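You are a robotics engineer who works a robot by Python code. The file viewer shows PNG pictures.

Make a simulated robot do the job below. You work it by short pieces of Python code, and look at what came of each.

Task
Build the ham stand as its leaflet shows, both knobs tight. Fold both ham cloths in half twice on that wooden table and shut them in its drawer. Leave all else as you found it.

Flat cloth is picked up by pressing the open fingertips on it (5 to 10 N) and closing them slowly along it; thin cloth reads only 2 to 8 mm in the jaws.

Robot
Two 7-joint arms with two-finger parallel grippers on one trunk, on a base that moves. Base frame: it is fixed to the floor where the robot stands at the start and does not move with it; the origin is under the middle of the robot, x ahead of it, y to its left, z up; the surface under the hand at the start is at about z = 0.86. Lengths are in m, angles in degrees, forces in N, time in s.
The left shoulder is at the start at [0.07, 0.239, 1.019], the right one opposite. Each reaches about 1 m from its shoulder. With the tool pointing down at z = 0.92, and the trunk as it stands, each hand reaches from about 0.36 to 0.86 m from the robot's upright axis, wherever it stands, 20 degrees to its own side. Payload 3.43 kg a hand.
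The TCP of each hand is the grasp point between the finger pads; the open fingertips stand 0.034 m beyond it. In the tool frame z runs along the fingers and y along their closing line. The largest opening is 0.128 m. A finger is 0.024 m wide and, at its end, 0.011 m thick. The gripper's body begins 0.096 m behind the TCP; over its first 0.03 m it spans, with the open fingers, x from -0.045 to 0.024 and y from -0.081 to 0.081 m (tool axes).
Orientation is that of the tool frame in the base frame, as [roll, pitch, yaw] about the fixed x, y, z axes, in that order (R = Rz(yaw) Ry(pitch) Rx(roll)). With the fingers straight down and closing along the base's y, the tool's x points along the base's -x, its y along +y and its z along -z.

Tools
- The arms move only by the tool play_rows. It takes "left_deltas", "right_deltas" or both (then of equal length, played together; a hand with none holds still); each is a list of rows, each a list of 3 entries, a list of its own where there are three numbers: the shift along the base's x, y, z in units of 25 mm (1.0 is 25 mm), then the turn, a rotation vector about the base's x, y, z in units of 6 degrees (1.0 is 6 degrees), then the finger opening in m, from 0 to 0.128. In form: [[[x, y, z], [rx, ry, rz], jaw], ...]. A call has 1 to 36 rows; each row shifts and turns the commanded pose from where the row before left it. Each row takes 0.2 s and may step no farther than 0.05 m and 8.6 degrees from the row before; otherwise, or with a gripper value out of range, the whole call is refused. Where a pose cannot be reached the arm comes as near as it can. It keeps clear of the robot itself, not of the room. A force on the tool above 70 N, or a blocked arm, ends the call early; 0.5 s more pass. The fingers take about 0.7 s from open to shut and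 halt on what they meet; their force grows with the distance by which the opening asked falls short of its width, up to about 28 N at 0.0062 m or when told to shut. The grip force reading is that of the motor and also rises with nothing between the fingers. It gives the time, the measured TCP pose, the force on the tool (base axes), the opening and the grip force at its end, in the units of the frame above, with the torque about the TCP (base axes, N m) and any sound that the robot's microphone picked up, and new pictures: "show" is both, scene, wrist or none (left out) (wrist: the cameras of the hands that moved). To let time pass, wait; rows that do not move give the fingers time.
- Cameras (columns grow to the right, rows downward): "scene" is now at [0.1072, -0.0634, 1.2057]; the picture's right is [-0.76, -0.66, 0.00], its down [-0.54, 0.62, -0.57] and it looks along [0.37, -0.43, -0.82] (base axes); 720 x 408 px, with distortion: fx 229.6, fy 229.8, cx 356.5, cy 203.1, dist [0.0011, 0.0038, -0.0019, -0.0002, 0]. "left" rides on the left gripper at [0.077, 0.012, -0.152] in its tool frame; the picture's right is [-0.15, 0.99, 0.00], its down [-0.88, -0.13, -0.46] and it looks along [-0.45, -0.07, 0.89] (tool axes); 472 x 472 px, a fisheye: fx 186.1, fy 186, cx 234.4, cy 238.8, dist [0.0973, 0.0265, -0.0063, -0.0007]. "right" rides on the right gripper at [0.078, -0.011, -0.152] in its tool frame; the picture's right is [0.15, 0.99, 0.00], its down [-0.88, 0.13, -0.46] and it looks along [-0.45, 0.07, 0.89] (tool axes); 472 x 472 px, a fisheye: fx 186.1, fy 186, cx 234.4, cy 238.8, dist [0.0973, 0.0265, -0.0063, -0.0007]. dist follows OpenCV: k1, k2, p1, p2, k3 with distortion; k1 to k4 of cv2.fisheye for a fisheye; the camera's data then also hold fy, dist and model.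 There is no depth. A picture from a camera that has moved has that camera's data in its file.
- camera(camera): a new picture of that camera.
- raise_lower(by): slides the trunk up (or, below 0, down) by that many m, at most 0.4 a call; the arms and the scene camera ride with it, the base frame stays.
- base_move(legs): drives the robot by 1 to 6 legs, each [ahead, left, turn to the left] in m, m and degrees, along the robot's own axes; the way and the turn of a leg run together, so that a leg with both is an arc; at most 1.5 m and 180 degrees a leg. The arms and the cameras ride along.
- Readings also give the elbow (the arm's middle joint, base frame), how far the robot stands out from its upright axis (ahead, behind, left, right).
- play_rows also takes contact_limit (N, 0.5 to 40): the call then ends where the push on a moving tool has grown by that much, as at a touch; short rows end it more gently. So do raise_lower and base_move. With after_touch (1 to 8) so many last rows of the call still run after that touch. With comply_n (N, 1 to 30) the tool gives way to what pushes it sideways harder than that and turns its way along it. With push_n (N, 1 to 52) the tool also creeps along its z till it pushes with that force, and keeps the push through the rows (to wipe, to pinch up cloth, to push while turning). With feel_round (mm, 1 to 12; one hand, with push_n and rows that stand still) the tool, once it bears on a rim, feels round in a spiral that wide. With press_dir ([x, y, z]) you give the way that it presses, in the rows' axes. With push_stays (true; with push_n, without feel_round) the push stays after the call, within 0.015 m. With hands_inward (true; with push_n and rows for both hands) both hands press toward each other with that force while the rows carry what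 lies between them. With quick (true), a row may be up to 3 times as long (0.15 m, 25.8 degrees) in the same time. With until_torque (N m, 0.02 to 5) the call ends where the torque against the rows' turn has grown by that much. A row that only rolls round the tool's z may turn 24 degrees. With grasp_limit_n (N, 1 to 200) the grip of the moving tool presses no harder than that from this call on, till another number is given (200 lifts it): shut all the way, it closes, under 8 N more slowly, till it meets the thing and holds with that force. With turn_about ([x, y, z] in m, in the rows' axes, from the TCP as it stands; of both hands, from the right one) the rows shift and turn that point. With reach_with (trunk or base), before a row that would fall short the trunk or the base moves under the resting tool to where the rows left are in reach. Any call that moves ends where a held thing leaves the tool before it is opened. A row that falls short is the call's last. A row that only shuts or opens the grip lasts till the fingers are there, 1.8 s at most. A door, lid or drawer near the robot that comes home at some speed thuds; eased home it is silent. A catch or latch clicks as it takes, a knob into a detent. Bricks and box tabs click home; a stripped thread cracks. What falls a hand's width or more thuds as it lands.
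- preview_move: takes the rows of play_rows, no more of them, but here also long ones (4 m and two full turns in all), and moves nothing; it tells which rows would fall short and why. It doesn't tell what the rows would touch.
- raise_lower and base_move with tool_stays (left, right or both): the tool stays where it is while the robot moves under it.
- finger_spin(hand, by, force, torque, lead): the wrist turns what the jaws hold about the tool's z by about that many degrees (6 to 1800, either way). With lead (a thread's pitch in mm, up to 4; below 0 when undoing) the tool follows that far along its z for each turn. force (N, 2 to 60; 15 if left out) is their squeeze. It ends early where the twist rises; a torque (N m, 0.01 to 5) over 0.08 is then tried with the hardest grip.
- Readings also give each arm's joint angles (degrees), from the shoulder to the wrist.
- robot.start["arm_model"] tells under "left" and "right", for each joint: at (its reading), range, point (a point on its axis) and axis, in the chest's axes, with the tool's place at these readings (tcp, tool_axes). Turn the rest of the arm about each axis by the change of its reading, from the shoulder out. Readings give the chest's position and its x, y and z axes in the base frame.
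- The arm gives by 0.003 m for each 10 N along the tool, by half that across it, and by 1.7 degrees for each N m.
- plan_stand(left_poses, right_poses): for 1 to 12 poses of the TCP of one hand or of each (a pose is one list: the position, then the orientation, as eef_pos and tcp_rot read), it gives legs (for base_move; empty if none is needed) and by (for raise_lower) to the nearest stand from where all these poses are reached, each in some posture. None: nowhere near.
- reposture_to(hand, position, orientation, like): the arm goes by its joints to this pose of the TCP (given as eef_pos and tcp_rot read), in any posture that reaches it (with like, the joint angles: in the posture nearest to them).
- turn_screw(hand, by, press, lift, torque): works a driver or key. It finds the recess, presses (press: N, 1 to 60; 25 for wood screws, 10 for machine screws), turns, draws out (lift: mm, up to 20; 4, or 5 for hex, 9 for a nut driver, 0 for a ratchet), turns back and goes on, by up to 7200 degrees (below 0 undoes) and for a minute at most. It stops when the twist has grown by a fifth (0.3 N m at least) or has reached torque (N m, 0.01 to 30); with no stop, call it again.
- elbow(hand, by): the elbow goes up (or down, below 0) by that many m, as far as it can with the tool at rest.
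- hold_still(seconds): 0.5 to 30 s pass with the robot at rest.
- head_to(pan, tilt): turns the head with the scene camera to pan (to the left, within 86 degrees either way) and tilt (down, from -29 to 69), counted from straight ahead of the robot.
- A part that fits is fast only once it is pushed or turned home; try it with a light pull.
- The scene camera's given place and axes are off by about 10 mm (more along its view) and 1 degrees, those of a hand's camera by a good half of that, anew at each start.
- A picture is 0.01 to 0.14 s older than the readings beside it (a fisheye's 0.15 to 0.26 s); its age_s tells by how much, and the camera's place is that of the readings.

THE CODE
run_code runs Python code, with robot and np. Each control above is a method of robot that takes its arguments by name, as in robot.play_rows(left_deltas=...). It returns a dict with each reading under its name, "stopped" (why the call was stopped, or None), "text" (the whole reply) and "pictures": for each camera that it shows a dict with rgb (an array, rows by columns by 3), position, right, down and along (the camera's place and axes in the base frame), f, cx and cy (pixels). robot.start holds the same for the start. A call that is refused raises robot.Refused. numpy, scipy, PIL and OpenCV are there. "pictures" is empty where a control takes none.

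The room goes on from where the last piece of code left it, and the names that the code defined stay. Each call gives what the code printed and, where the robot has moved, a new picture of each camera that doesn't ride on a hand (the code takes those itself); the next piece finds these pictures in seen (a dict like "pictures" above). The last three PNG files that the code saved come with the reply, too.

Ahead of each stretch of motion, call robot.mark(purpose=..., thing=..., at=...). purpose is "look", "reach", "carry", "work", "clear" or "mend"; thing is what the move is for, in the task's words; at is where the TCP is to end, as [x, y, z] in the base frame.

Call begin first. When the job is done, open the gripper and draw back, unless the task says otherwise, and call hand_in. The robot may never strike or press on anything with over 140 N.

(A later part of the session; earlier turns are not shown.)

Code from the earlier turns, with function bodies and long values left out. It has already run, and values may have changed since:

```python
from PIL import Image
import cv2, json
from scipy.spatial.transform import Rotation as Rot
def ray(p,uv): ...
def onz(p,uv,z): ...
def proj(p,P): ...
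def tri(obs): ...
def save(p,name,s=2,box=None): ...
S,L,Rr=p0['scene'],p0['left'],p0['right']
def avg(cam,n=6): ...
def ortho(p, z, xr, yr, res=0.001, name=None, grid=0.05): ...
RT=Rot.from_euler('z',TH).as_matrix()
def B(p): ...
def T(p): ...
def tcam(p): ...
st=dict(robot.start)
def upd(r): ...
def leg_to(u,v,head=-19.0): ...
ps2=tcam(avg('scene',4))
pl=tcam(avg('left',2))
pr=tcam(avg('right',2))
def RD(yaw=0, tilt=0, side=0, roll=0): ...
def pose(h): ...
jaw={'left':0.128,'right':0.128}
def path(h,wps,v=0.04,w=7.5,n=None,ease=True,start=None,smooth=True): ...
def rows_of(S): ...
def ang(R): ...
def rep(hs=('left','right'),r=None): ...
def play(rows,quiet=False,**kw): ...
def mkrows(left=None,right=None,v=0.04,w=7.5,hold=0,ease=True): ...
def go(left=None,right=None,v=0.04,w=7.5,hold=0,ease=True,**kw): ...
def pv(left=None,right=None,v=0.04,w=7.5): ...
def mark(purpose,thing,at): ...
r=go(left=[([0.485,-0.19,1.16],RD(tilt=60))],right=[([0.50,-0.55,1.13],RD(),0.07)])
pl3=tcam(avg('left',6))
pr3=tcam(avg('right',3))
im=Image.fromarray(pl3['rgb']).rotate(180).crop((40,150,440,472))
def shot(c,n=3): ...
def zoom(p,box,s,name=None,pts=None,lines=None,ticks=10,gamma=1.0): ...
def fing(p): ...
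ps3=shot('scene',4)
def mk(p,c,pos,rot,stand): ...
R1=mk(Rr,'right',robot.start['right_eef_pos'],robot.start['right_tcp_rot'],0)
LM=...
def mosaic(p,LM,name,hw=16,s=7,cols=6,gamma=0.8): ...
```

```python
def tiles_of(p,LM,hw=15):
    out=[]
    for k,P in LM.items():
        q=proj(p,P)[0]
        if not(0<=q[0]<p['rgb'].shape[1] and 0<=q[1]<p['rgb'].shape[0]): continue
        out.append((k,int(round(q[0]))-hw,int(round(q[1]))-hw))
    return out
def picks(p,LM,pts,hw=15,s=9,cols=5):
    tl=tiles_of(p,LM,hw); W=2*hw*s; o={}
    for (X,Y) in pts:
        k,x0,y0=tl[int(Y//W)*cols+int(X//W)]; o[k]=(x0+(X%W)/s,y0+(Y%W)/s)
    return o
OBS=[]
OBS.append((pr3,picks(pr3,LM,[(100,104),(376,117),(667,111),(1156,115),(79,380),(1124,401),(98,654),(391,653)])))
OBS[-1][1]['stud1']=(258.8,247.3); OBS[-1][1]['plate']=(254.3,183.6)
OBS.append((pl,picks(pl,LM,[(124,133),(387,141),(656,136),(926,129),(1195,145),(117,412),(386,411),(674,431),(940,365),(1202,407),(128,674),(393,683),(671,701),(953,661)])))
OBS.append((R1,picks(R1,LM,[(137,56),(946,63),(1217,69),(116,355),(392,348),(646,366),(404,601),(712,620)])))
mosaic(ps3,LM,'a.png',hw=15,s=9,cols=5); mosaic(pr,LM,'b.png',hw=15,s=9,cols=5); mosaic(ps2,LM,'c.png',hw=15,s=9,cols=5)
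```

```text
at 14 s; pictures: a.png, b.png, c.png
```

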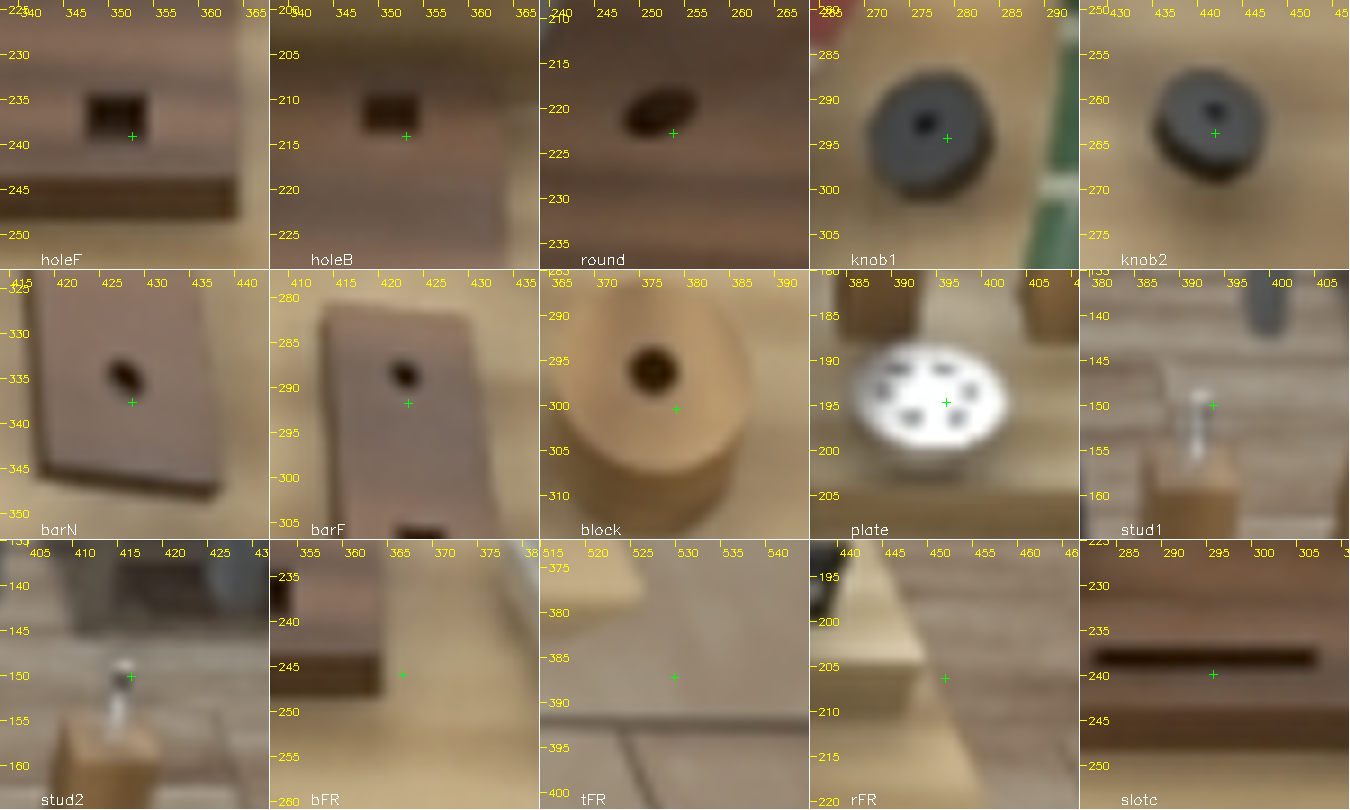

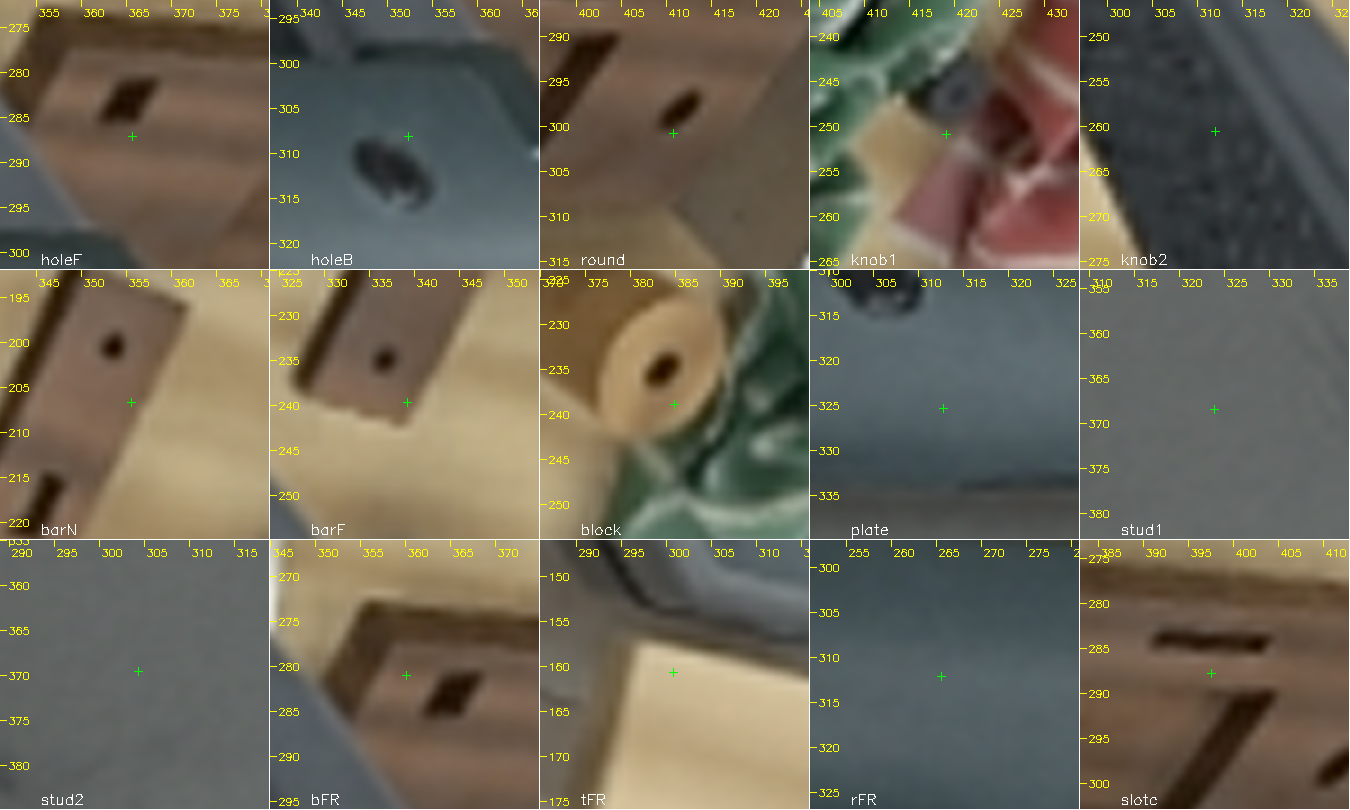

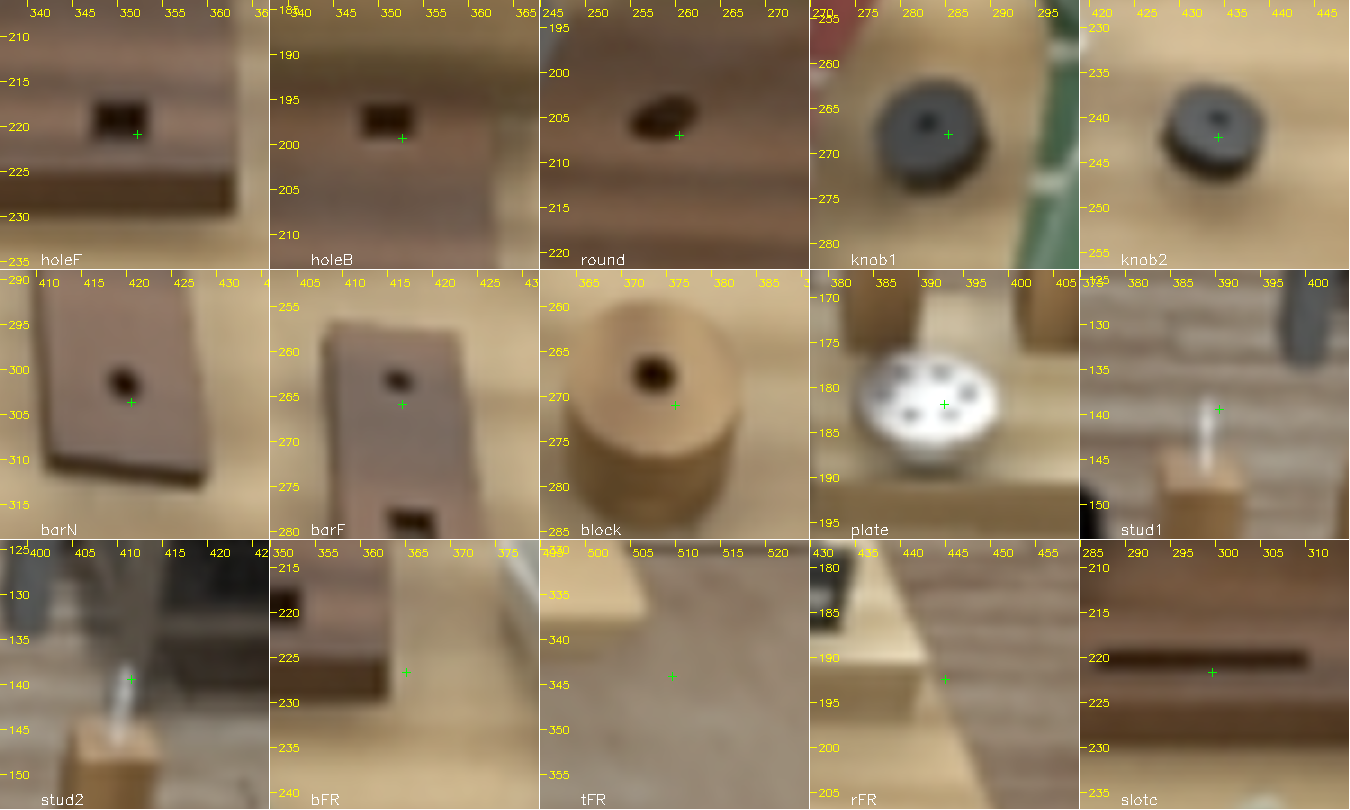

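```python
ps2['cam']='scene';ps2['stand']=1;ps3['stand']=2
OBS.append((ps3,picks(ps3,LM,[(116,117),(390,113),(659,113),(925,123),(1215,112),(126,378),(405,375),(653,371),(930,397),(1201,396),(123,667),(383,653),(647,601),(925,661)])))
OBS.append((pr,picks(pr,LM,[(129,101),(681,110),(112,347),(385,360),(661,370),(387,641),(635,641)])))
OBS.append((ps2,picks(ps2,LM,[(119,120),(387,120),(663,118),(927,122),(1219,118),(124,384),(398,381),(653,374),(930,398),(1207,403),(127,670),(390,658),(650,617),(928,661)])))
FIN=[(pr3,[((0.012,-1),(203.7,210.6)),((-0.012,-1),(202.2,231)),((0.012,1),(267.0,219.3)),((-0.012,1),(263.3,238.5))]),
     (pr,[((0.012,-1),(177.3,207.2)),((-0.012,-1),(177,227)),((0.012,1),(292.6,222.9)),((-0.012,1),(287.7,241.5))]),
     (pl,[((0.012,-1),(178.6,226.3)),((-0.012,-1),(183.7,244.5)),((0.012,1),(295,209.8)),((-0.012,1),(295.3,229.5))])]
from scipy.optimize import least_squares
CAL={c:np.zeros(6) for c in('left','right','scene')}
def corr(p,d=None,sd=None):
    if p.get('raw') is not None: p=p['raw']
    d=CAL[p['cam']] if d is None else d
    q=dict(p); q['raw']=p
    M=np.array([p['right'],p['down'],p['along']]).T
    U,_,Vt=np.linalg.svd(M); M=U@Vt
    M2=M@Rot.from_rotvec(d[3:]).as_matrix(); c=p['position']+M@d[:3]
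    if sd is not None:
        Z=Rot.from_euler('z',sd[2]).as_matrix(); c0=np.array([0.2,-0.4,0]); M2=Z@M2; c=Z@(c-c0)+c0+[sd[0],sd[1],0]
    q['position']=c; q['right'],q['down'],q['along']=M2.T
    return q
def ba(ref=2,verbose=True,extra=None):
    names=sorted({k for p,o in OBS for k in o}); stands=sorted({p['stand'] for p,o in OBS}-{ref})
    x0=np.r_[CAL['left'],CAL['right'],CAL['scene'],np.zeros(3*len(stands)),np.ravel([LM[k] for k in names])]
    def un(x):
        return dict(left=x[:6],right=x[6:12],scene=x[12:18]),{s:x[18+3*i:21+3*i] for i,s in enumerate(stands)},dict(zip(names,x[18+3*len(stands):].reshape(-1,3)))
    def f(x,show=False):
        C,SD,P=un(x); r=[]
        for p,o in OBS:
            q=corr(p,C[p['cam']],SD.get(p['stand'])); ks=list(o)
            e=proj(q,[P[k] for k in ks])-np.array([o[k] for k in ks]); r.append(e.ravel()/0.4)
            if show: print(p['cam'],p['stand'],'rms %.2f'%np.sqrt((e**2).mean()),{k:np.round(v,1).tolist() for k,v in zip(ks,e) if np.abs(v).max()>0.8})
        for p,o in FIN:
            q=corr(p,C[p['cam']])
            e=proj(q,[p['tp']+p['tR']@[a[0],a[1]*p['gap']/2,0.034] for a,_ in o])-np.array([b for _,b in o]); r.append(e.ravel()/0.7)
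            if show: print('fin',np.round(e,1).tolist())
        for c,sp,sr in(('left',0.004,0.01),('right',0.004,0.01),('scene',0.01,0.017)): r+= [C[c][:3]/sp,C[c][3:]/sr]
        for s in stands: r.append(SD[s]/[0.008,0.008,0.008])
        r.append([(P['holeF'][2]-P[k][2])/0.0003 for k in('holeB','round','bFR')]); r.append([(P['barN'][2]-P['barF'][2])/0.0003,(P['knob1'][2]-P['knob2'][2])/0.0003,(P['stud1'][2]-P['stud2'][2])/0.0003])
        r.append(np.ravel([(P[k]-LM[k])/0.05 for k in names]))
        if extra: r.append(extra(P))
        return np.concatenate(r)
    s=least_squares(f,x0,loss='soft_l1',x_scale=0.001); C,SD,P=un(s.x)
    if verbose:
        f(s.x,True)
        for c in C: print(c,C[c][:3]*1000,np.degrees(C[c][3:]))
        print(SD)
        cov=np.linalg.inv(s.jac.T@s.jac); sd=np.sqrt(np.diag(cov))[18+3*len(stands):].reshape(-1,3)
        for k,e in zip(names,sd): print(k,P[k],np.round(e*1000,1))
    CAL.update(C); LM.update({k:P[k] for k in names}); return SD
SD=ba()
```

```text
right 2 rms 0.11 {}
left 1 rms 0.17 {}
right 0 rms 0.12 {}
scene 2 rms 0.12 {}
right 1 rms 0.34 {'bFR': [1.2, -0.1]}
scene 1 rms 0.12 {}
fin [[0.2, -0.3], [0.2, -0.5], [0.5, -0.2], [-0.4, 0.1]]
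fin [[-0.4, -0.0], [-0.3, 0.4], [0.5, 0.2], [-0.2, 0.5]]
fin [[-0.0, -0.7], [0.4, -0.1], [-0.2, 0.0], [-0.3, 0.5]]
left [-2.7461 -2.9273 -2.3724] [-0.0614 -0.0332 -0.0337]
right [ 4.2805  0.1671 -1.1188] [-0.3308 -0.8864 -0.0087]
scene [ 7.1047 12.4232 -4.5084] [-0.2445  0.2722 -0.0041]
{0: array([ 0.    , -0.0015,  0.0004]), 1: array([-0.0002, -0.0001,  0.0004])}
bFR [ 0.2972 -0.4123  0.8828] [1.2 0.8 1.4]
barF [ 0.1717 -0.5515  0.8688] [1.3 0.9 1.3]
barN [ 0.0684 -0.5398  0.8688] [1.4 1.1 1.3]
block [ 0.1326 -0.433   0.9107] [1.3 0.9 1.5]
holeB [ 0.4239 -0.3728  0.8829] [1.1 0.9 1.5]
holeF [ 0.3201 -0.3727  0.8829] [1.2 0.8 1.4]
knob1 [ 0.1575 -0.2004  0.8753] [1.7 1.3 1.3]
knob2 [ 0.2449 -0.6166  0.8753] [1.1 1.  1.3]
plate [ 0.4835 -0.5143  0.907 ] [1.2 0.8 2.1]
rFR [ 0.4577 -0.6984  0.8849] [1.1 1.1 1.8]
round [ 0.3839 -0.0684  0.8829] [1.6 1.6 1.5]
stud1 [ 0.5594 -0.5037  1.0316] [1.2 0.6 1.8]
stud2 [ 0.5598 -0.579   1.0316] [1.2 0.6 1.8]
tFR [-0.0022 -0.7166  0.8525] [1.4 1.3 1.9]
at 14 s; pictures: none, as the robot has not moved
```

```python
c3=corr(pr3); cs3=corr(ps3); cl=corr(pl); cl3=corr(pl3)
def onu(p,uv,u,ax=0):
    w=ray(p,uv); t=(u-p['position'][ax])/w[:,ax]; o=p['position']+w*t[:,None]
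    return o if len(o)>1 else o[0]
print('bottom front edge',onz(c3,[(213,203.6),(226.7,205.2),(246.6,207.7),(260,209.6)],0.885))
print('top front edge',onu(c3,[(205,223.3),(222.7,225.8),(249.6,228.8)],0.545))
print('top',onz(c3,[(205,223.3),(222.7,225.8),(221.2,242.3),(249.6,228.8),(247.3,245.5),(264,248)],1.003))
print('stud base',onu(c3,[(213.3,233),(257.5,239)],0.5597))
def box(c,hu,hv,z0,z1,yaw=0):
    Z=Rot.from_euler('z',yaw,degrees=True).as_matrix()
    P=[Z@[a*hu,b*hv,0]+[c[0],c[1],0] for a,b in((1,1),(1,-1),(-1,-1),(-1,1),(1,1))]
    lo=[p+[0,0,z0] for p in P]; hi=[p+[0,0,z1] for p in P]
    return [lo,hi]+([[a,b] for a,b in zip(lo[:4],hi[:4])] if z0!=z1 else [])
def circ(c,r,z): return [[[c[0]+r*np.cos(a),c[1]+r*np.sin(a),z] for a in np.linspace(0,2*np.pi,25)]]
ln=box(LM['stud1'],0.015,0.015,0.885,1.003)+box(LM['stud2'],0.015,0.015,0.885,1.003)+box(LM['holeF'],0.0105,0.0105,0.883,0.883)+box(LM['holeB'],0.0105,0.0105,0.883,0.883)
zoom(c3,(160,100,350,260),7,'a.png',lines=ln,gamma=0.8)
zoom(cs3,(335,135,460,250),9,'b.png',lines=ln,gamma=0.8)
zoom(cl3,(20,60,140,220),7,'c.png',lines=ln,gamma=0.8);
```

```text
bottom front edge [[ 0.5441 -0.5947  0.885 ]
 [ 0.5438 -0.5639  0.885 ]
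 [ 0.5433 -0.5192  0.885 ]
 [ 0.5433 -0.4886  0.885 ]]
top front edge [[ 0.545  -0.5945  0.9981]
 [ 0.545  -0.5645  0.9992]
 [ 0.545  -0.5189  0.997 ]]
top [[ 0.5429 -0.5939  1.003 ]
 [ 0.5433 -0.5644  1.003 ]
 [ 0.5744 -0.5637  1.003 ]
 [ 0.5424 -0.5197  1.003 ]
 [ 0.5742 -0.5183  1.003 ]
 [ 0.575  -0.4884  1.003 ]]
stud base [[ 0.5597 -0.5789  1.0007]
 [ 0.5597 -0.5029  1.002 ]]
at 14 s; pictures: a.png, b.png, c.png
```

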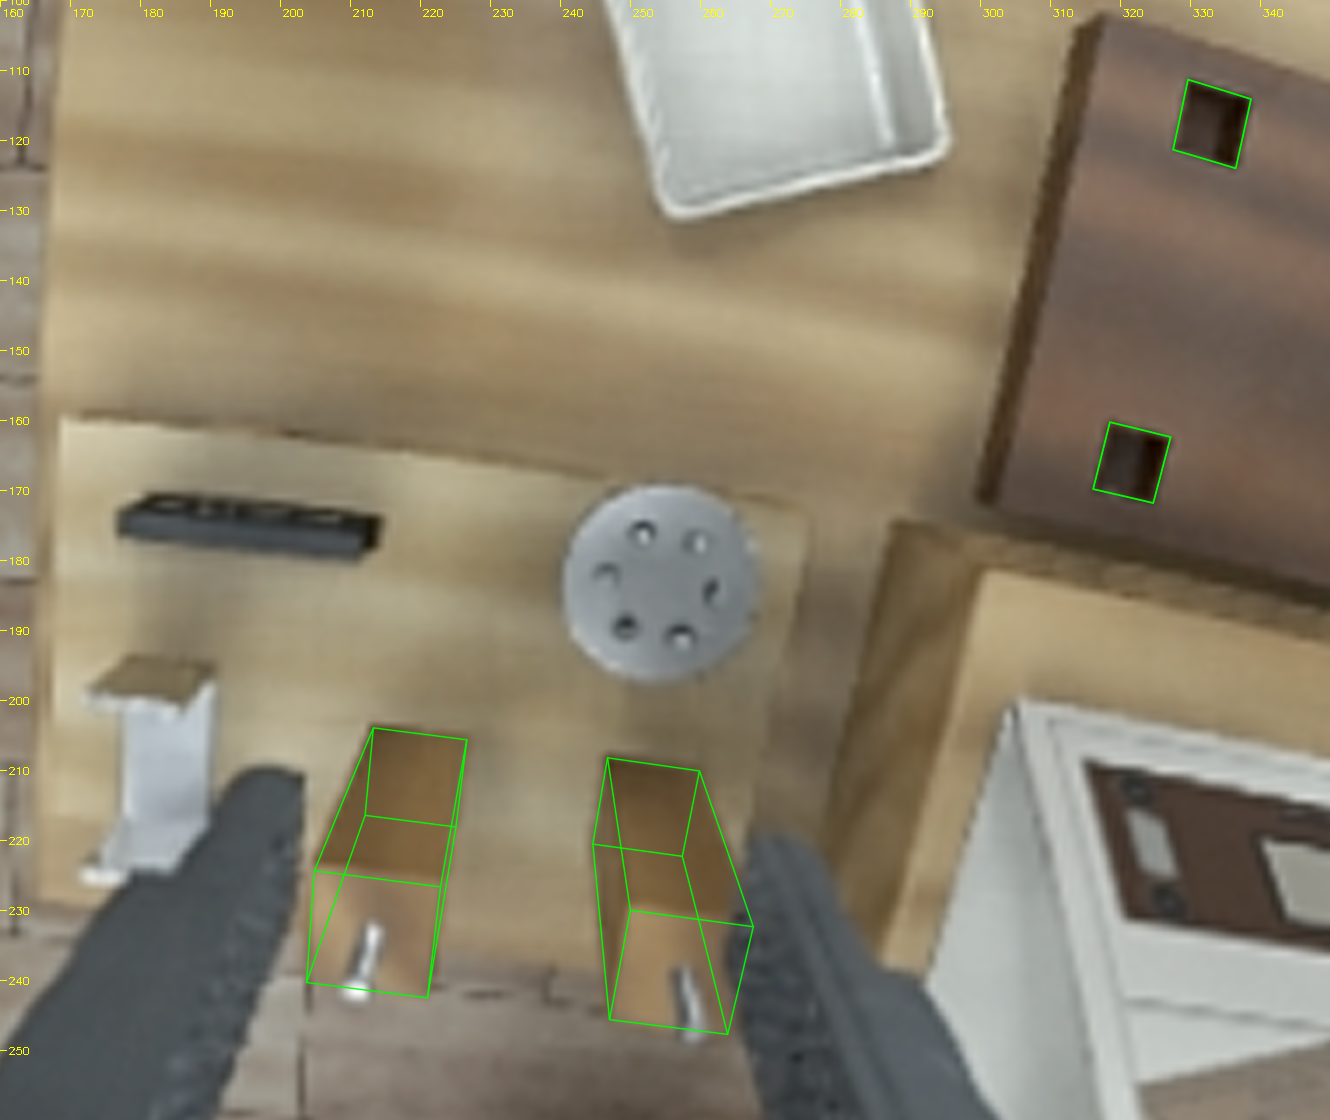

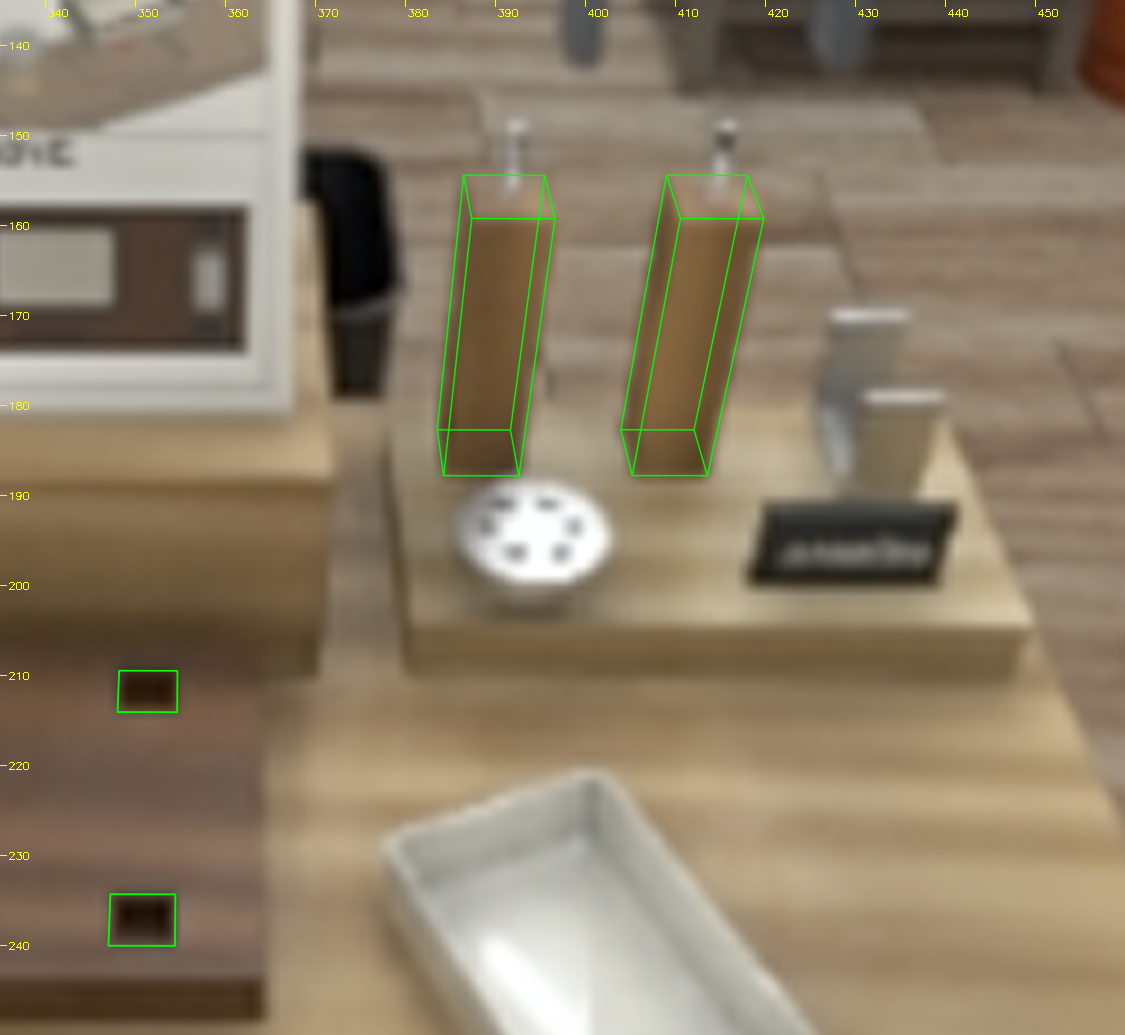

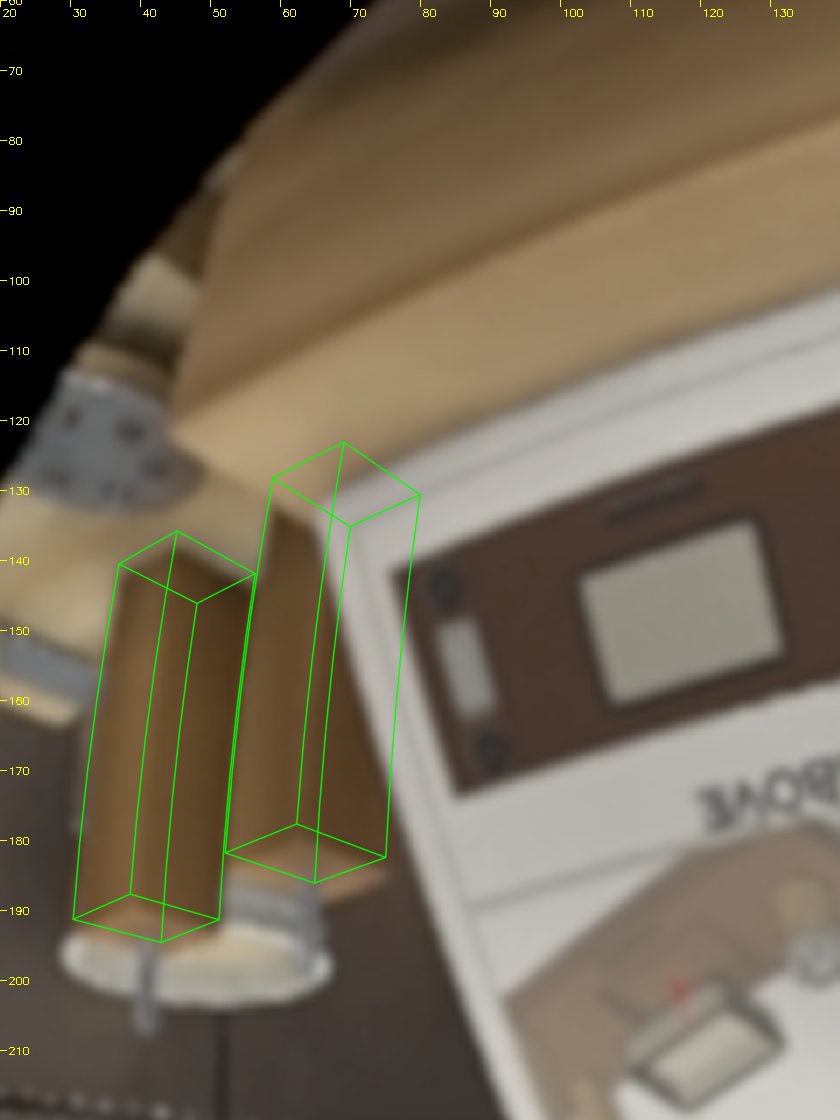

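```python
OBS.append((pl3,{'stud2':(40.7,207.0),'stud1':(64.3,199.3)}))
SD=ba(verbose=False); print({k:LM[k] for k in('holeF','holeB','stud1','stud2','tFR')}); print(CAL)
mark('reach','post',[0.559,-0.579,0.985])
P2=[0.559,-0.579]
r=go(right=[([0.559,-0.579,1.085],RD(),0.052),([0.559,-0.579,0.988],RD(),0.052)],left=[([0.36,-0.16,1.13],RD(tilt=25,yaw=-30),0.1),([0.17,-0.13,1.08],RD(yaw=-90),0.06)])
pr4=shot('right'); pr4['stand']=2; c4=corr(pr4)
pl4=shot('left'); pl4['stand']=2
ln=box(P2,0.015,0.015,0.885,1.005)+box(LM['stud1'],0.015,0.015,0.885,1.005)
zoom(c4,(150,130,350,310),6,'a.png',lines=ln,gamma=0.8)
save(pl4,'b.png',2)
```

```text
{'holeF': array([ 0.3204, -0.3728,  0.8851]), 'holeB': array([ 0.4242, -0.3731,  0.8851]), 'stud1': array([ 0.5584, -0.504 ,  1.0353]), 'stud2': array([ 0.5581, -0.5789,  1.0354]), 'tFR': array([-0.0021, -0.7158,  0.8533])}
{'left': array([-0.0024, -0.004 , -0.0046, -0.0063, -0.0036,  0.0022]), 'right': array([ 0.0046,  0.    , -0.0027, -0.0075, -0.0164,  0.0012]), 'scene': array([ 0.0055,  0.0131, -0.0051, -0.0006,  0.0076,  0.0014])}
  > left joints allow a turn about the tool's z of: [160.0, -190.0]
  > right joints allow a turn about the tool's z of: [150.0, -200.0]
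left [ 0.1695 -0.1295  1.0804] {'z': [-0.002, 0.0, -1.0], 'yaw': -90.2} F [ 0.1 -0.3  0. ] M [ 0.05 -0.    0.  ] gap 0.0591 gf 0.0 q [128.1, 53.7, -113.1, 136.2, 111.3, -80.8, -14.1]
right [ 0.5591 -0.5787  0.9885] {'z': [-0.0, 0.002, -1.0], 'yaw': 0.0} F [0.1 0.  0.4] M [-0.01  0.02  0.02] gap 0.0521 gf 0.0 q [101.8, 16.1, -117.1, 48.6, 114.5, -80.1, 27.9]
at 18 s; pictures: scene, a.png, b.png
```

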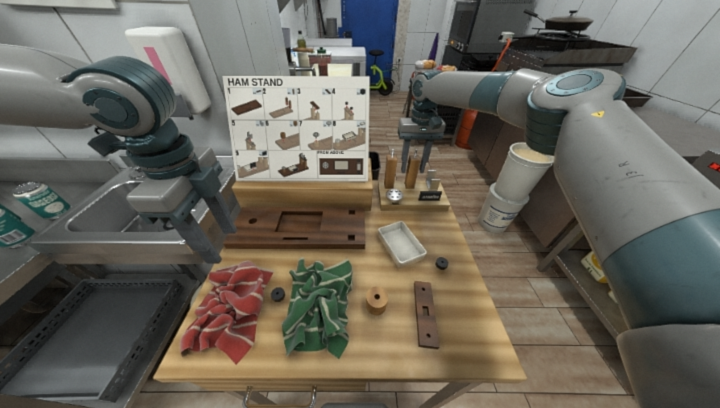

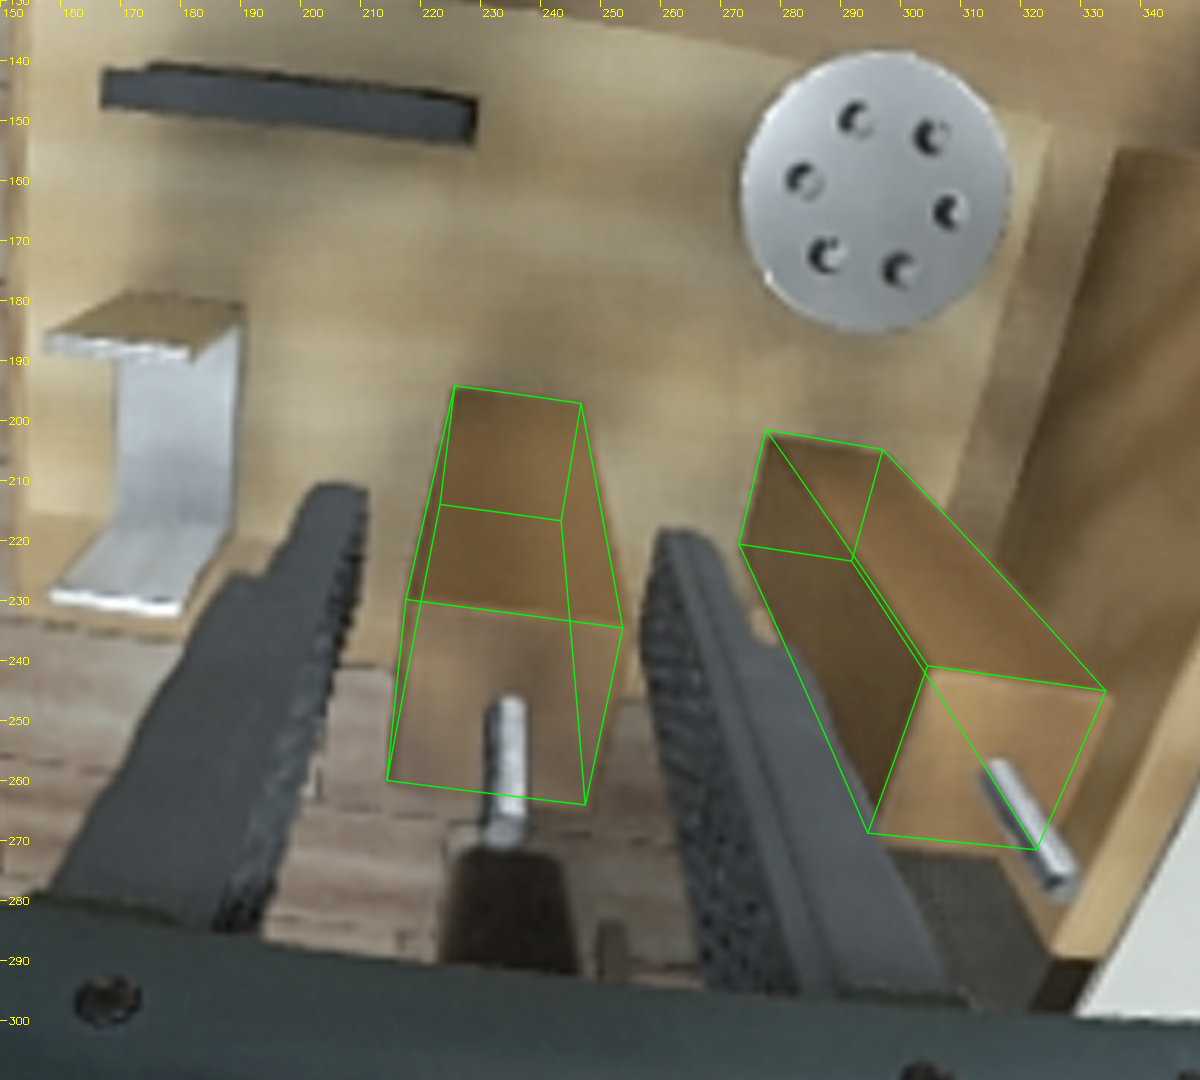

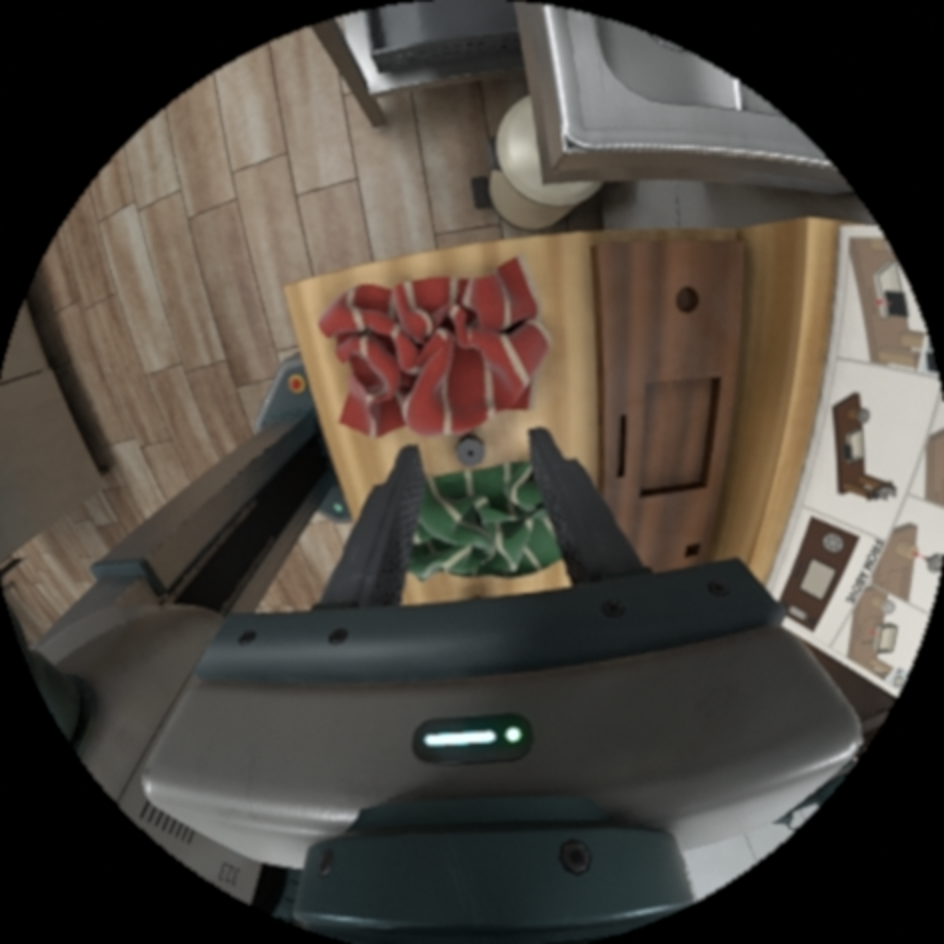

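```python
def grip(h,j,n=1,**kw):
    r=play({h:[[[0,0,0],[0,0,0],j]]*n},**kw); return r
def here(h): return pose(h)[0]
grip('right',0.0)
mark('carry','post',[0.424,-0.373,0.99])
r=go(right=[(here('right')+[0,0,0.035],)],v=0.012,contact_limit=15)
print(st['right_force'])
```

```text
> right joints allow a turn about the tool's z of: [150.0, -200.0]
right [ 0.5596 -0.579   0.9889] {'z': [-0.002, 0.0, -1.0], 'yaw': 0.0} F [-0.4  0.5  0.5] M [-0.04  0.03  0.01] gap 0.0314 gf 28.0 q [101.7, 15.9, -117.1, 48.1, 114.6, -80.3, 27.7]
  > right joints allow a turn about the tool's z of: [150.0, -200.0]
right [ 0.5591 -0.5788  1.0231] {'z': [-0.0, 0.0, -1.0], 'yaw': 0.0} F [ 0.2 -0.2 -1.3] M [ 0.03  0.03 -0.01] gap 0.0316 gf 28.2 q [104.7, 15.5, -118.1, 47.6, 116.7, -82.5, 27.0]
[0.1, -0.2, -1.3]
at 21 s; pictures: scene
```

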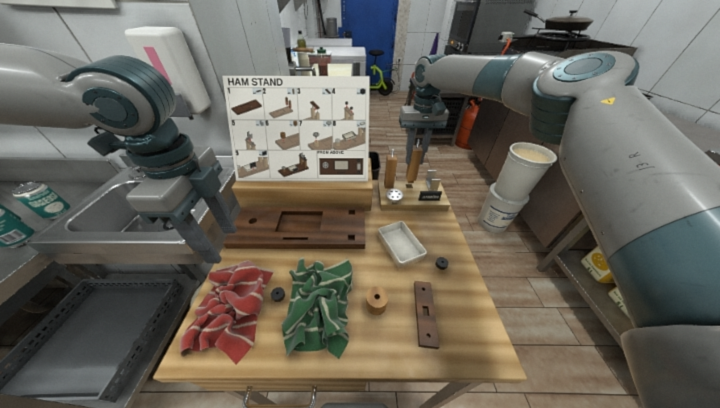

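```python
r=go(right=[([0.555,-0.579,1.06],RD()),([0.43,-0.565,1.065],),([0.405,-0.45,1.055],),([0.4242,-0.373,1.035],),([0.4242,-0.373,1.022],)])
pr5=shot('right'); pr5['stand']=2; c5=corr(pr5); ps5=shot('scene'); cs5=corr(ps5)
tp=here('right'); dz=tp[2]-0.9889
ln=box(tp,0.0155,0.0155,0.885+dz,1.005+dz)+box(LM['holeB'],0.0105,0.0105,0.885,0.885)
zoom(c5,(190,150,290,280),8,'a.png',lines=ln,gamma=0.7)
zoom(cs5,(325,150,385,245),10,'b.png',lines=ln,gamma=0.7);
```

```text
> right joints allow a turn about the tool's z of: [130.0, -230.0]
right [ 0.4242 -0.3735  1.0224] {'z': [0.0, 0.002, -1.0], 'yaw': -0.1} F [-0.5 -0.4 -0.7] M [ 0.05 -0.09  0.01] gap 0.0316 gf 28.0 q [111.4, 7.5, -116.6, 77.2, 116.9, -73.3, 61.0]
at 23 s; pictures: scene, a.png, b.png
```

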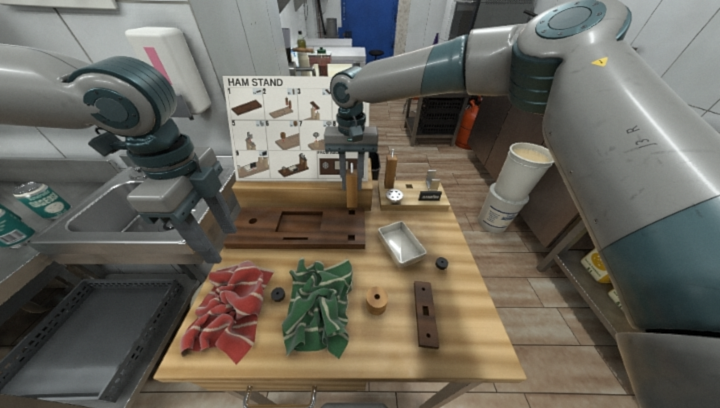

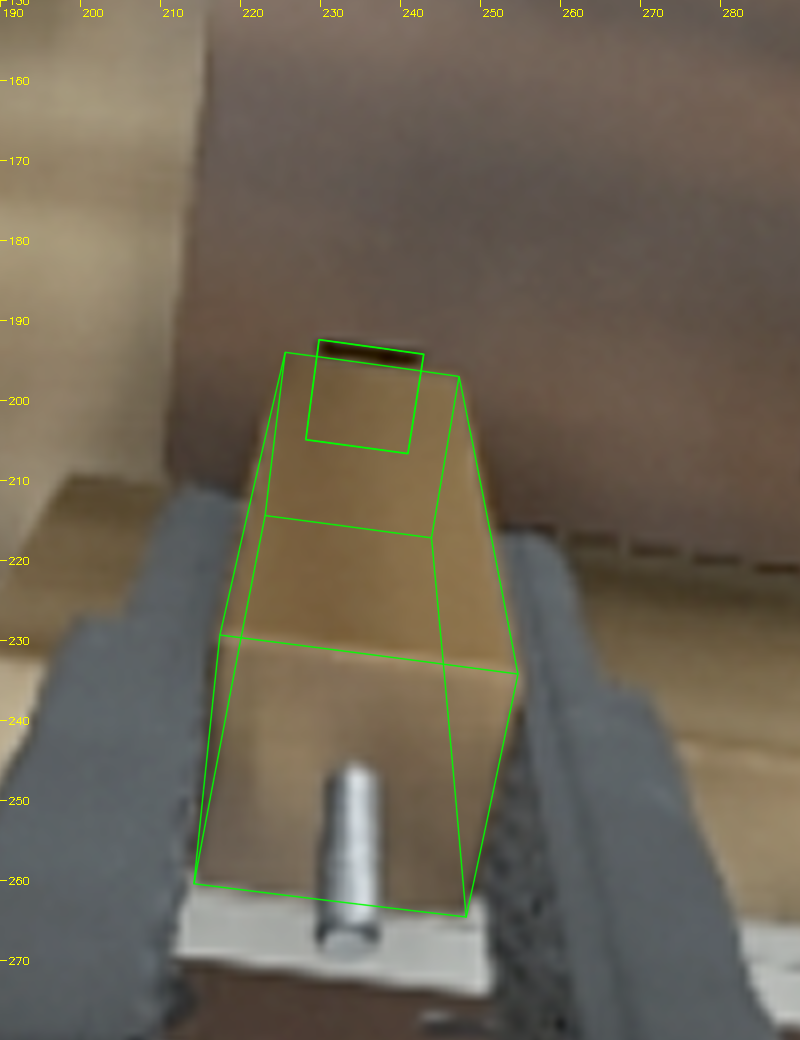

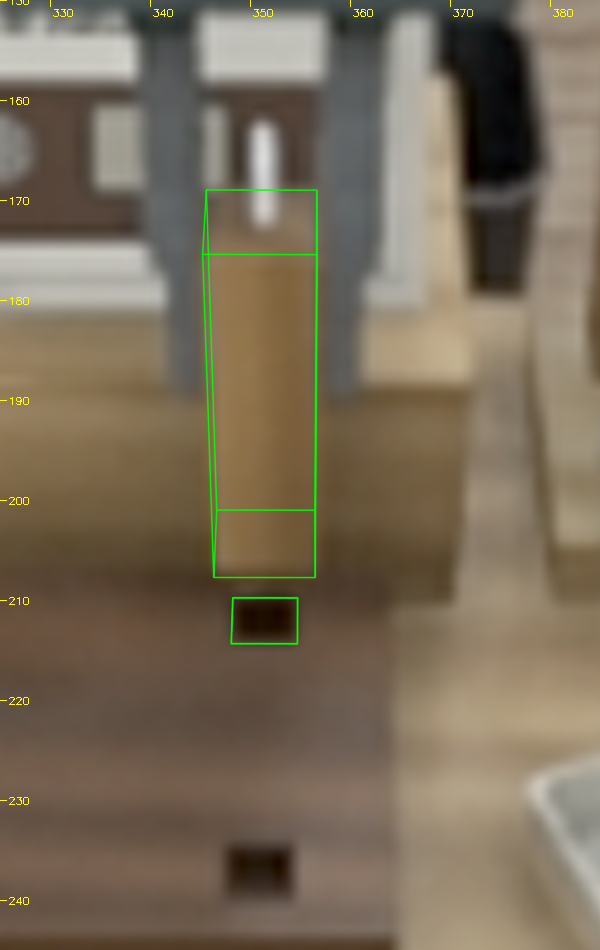

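```python
mark('work','post',[0.4242,-0.373,0.988])
r=go(right=[([0.4242,-0.373,0.985],RD())],v=0.005,contact_limit=8)
```

```text
> right joints allow a turn about the tool's z of: [120.0, -230.0]
right [ 0.4245 -0.3723  0.9868] {'z': [0.002, 0.0, -1.0], 'yaw': 0.4} F [ 0.7 -0.6  2.4] M [ 0.03 -0.01  0.04] gap 0.0316 gf 28.3 q [108.5, 7.3, -117.3, 77.7, 114.3, -70.9, 61.6]
at 25 s; pictures: scene
```

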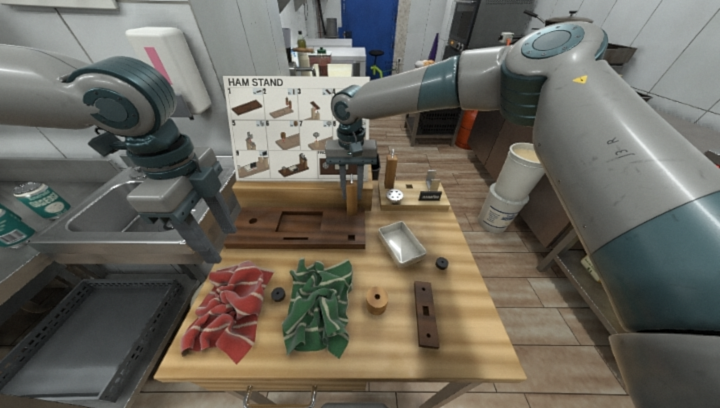

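```python
def press(h,f,n=6,**kw):
    return play({h:[[[0,0,0],[0,0,0],jaw[h]]]*n},push_n=f,**kw)
r=press('right',25,6)
pr6=shot('right'); c6=corr(pr6); ps6=shot('scene'); cs6=corr(ps6)
ln=box(LM['holeB'],0.0157,0.0157,0.885,1.005)
zoom(c6,(190,150,290,280),8,'a.png',lines=ln,gamma=0.7)
zoom(cs6,(325,150,385,245),10,'b.png',gamma=0.7);
```

```text
> right joints allow a turn about the tool's z of: [120.0, -230.0]
right [ 0.4245 -0.3721  0.9841] {'z': [0.007, 0.002, -1.0], 'yaw': 0.3} F [-0.  -2.  21.4] M [-0.01 -0.   -0.01] gap 0.0316 gf 28.7 q [108.0, 7.2, -117.2, 77.5, 113.7, -70.8, 61.8]
at 27 s; pictures: scene, a.png, b.png
```

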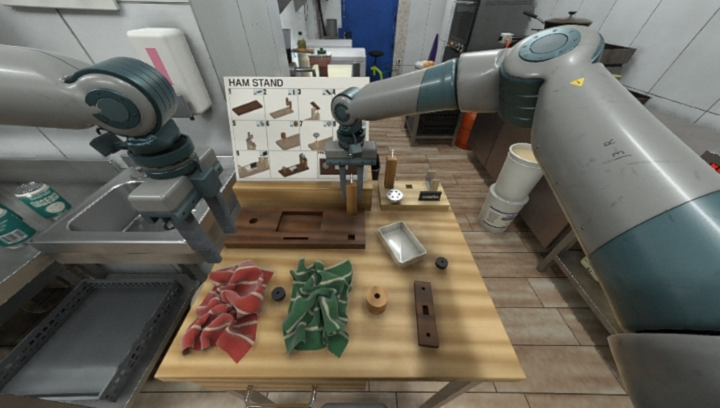

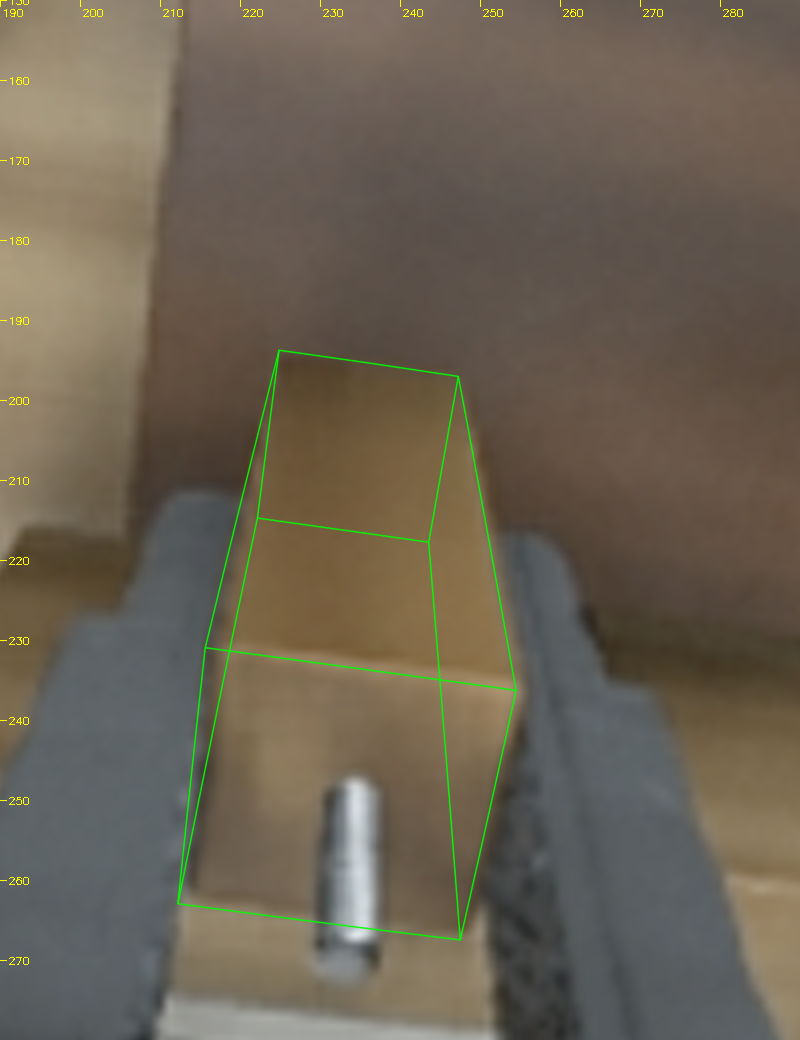

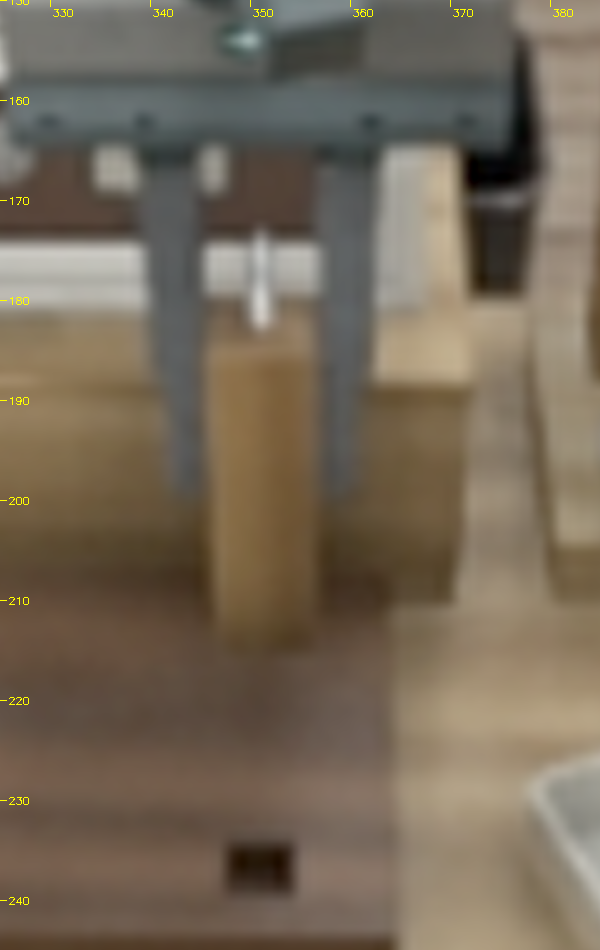

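```python
def step(h,d,n=1,hold=2,**kw):
    d=RT@np.array(d,float)/0.025/n
    return play({h:[[[float(x) for x in d],[0,0,0],jaw[h]]]*n+[[[0,0,0],[0,0,0],jaw[h]]]*hold},**kw)
r=step('right',[0,0,0.004],2)
```

```text
> right joints allow a turn about the tool's z of: [120.0, -230.0]
right [ 0.4246 -0.372   0.9839] {'z': [0.005, 0.0, -1.0], 'yaw': 0.4} F [-0.6 -1.4 14.5] M [-0.02 -0.12 -0.02] gap 0.0316 gf 28.1 q [108.0, 7.3, -117.0, 77.6, 113.5, -70.9, 61.9]
at 28 s; pictures: scene
```

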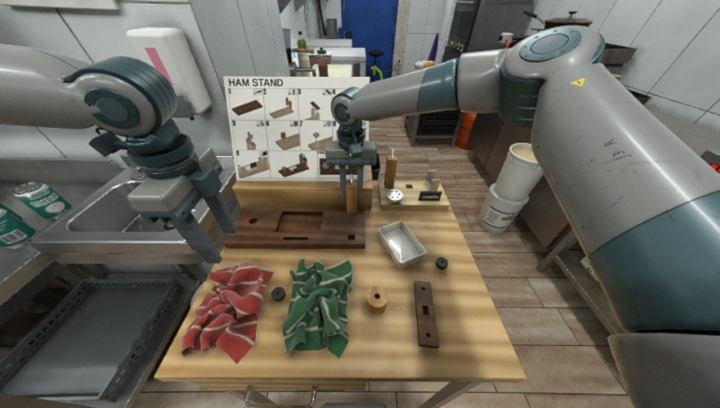

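```python
r=step('right',[0,0,0.0065],2)
```

```text
> right joints allow a turn about the tool's z of: [120.0, -230.0]
right [ 0.4246 -0.3719  0.9839] {'z': [0.005, 0.0, -1.0], 'yaw': 0.4} F [ 1.4 -0.1  0.4] M [ 0.02 -0.21 -0.02] gap 0.0316 gf 27.6 q [108.1, 7.5, -116.9, 78.0, 113.4, -70.9, 62.1]
at 29 s; pictures: scene
```

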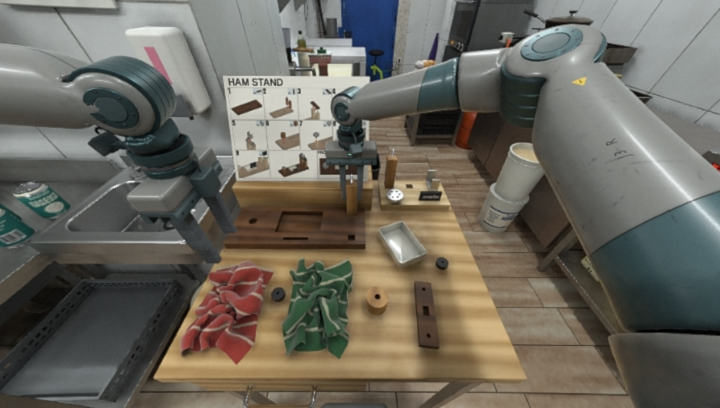

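```python
r=step('right',[0,0,0.0025],1)
```

```text
> right joints allow a turn about the tool's z of: [120.0, -230.0]
right [ 0.4244 -0.372   0.9854] {'z': [0.007, 0.0, -1.0], 'yaw': 0.4} F [ 1.9 -0.3 -1.4] M [ 0.05 -0.21 -0.01] gap 0.0316 gf 28.1 q [108.3, 7.5, -116.8, 78.2, 113.4, -71.0, 62.3]
at 30 s; pictures: scene
```

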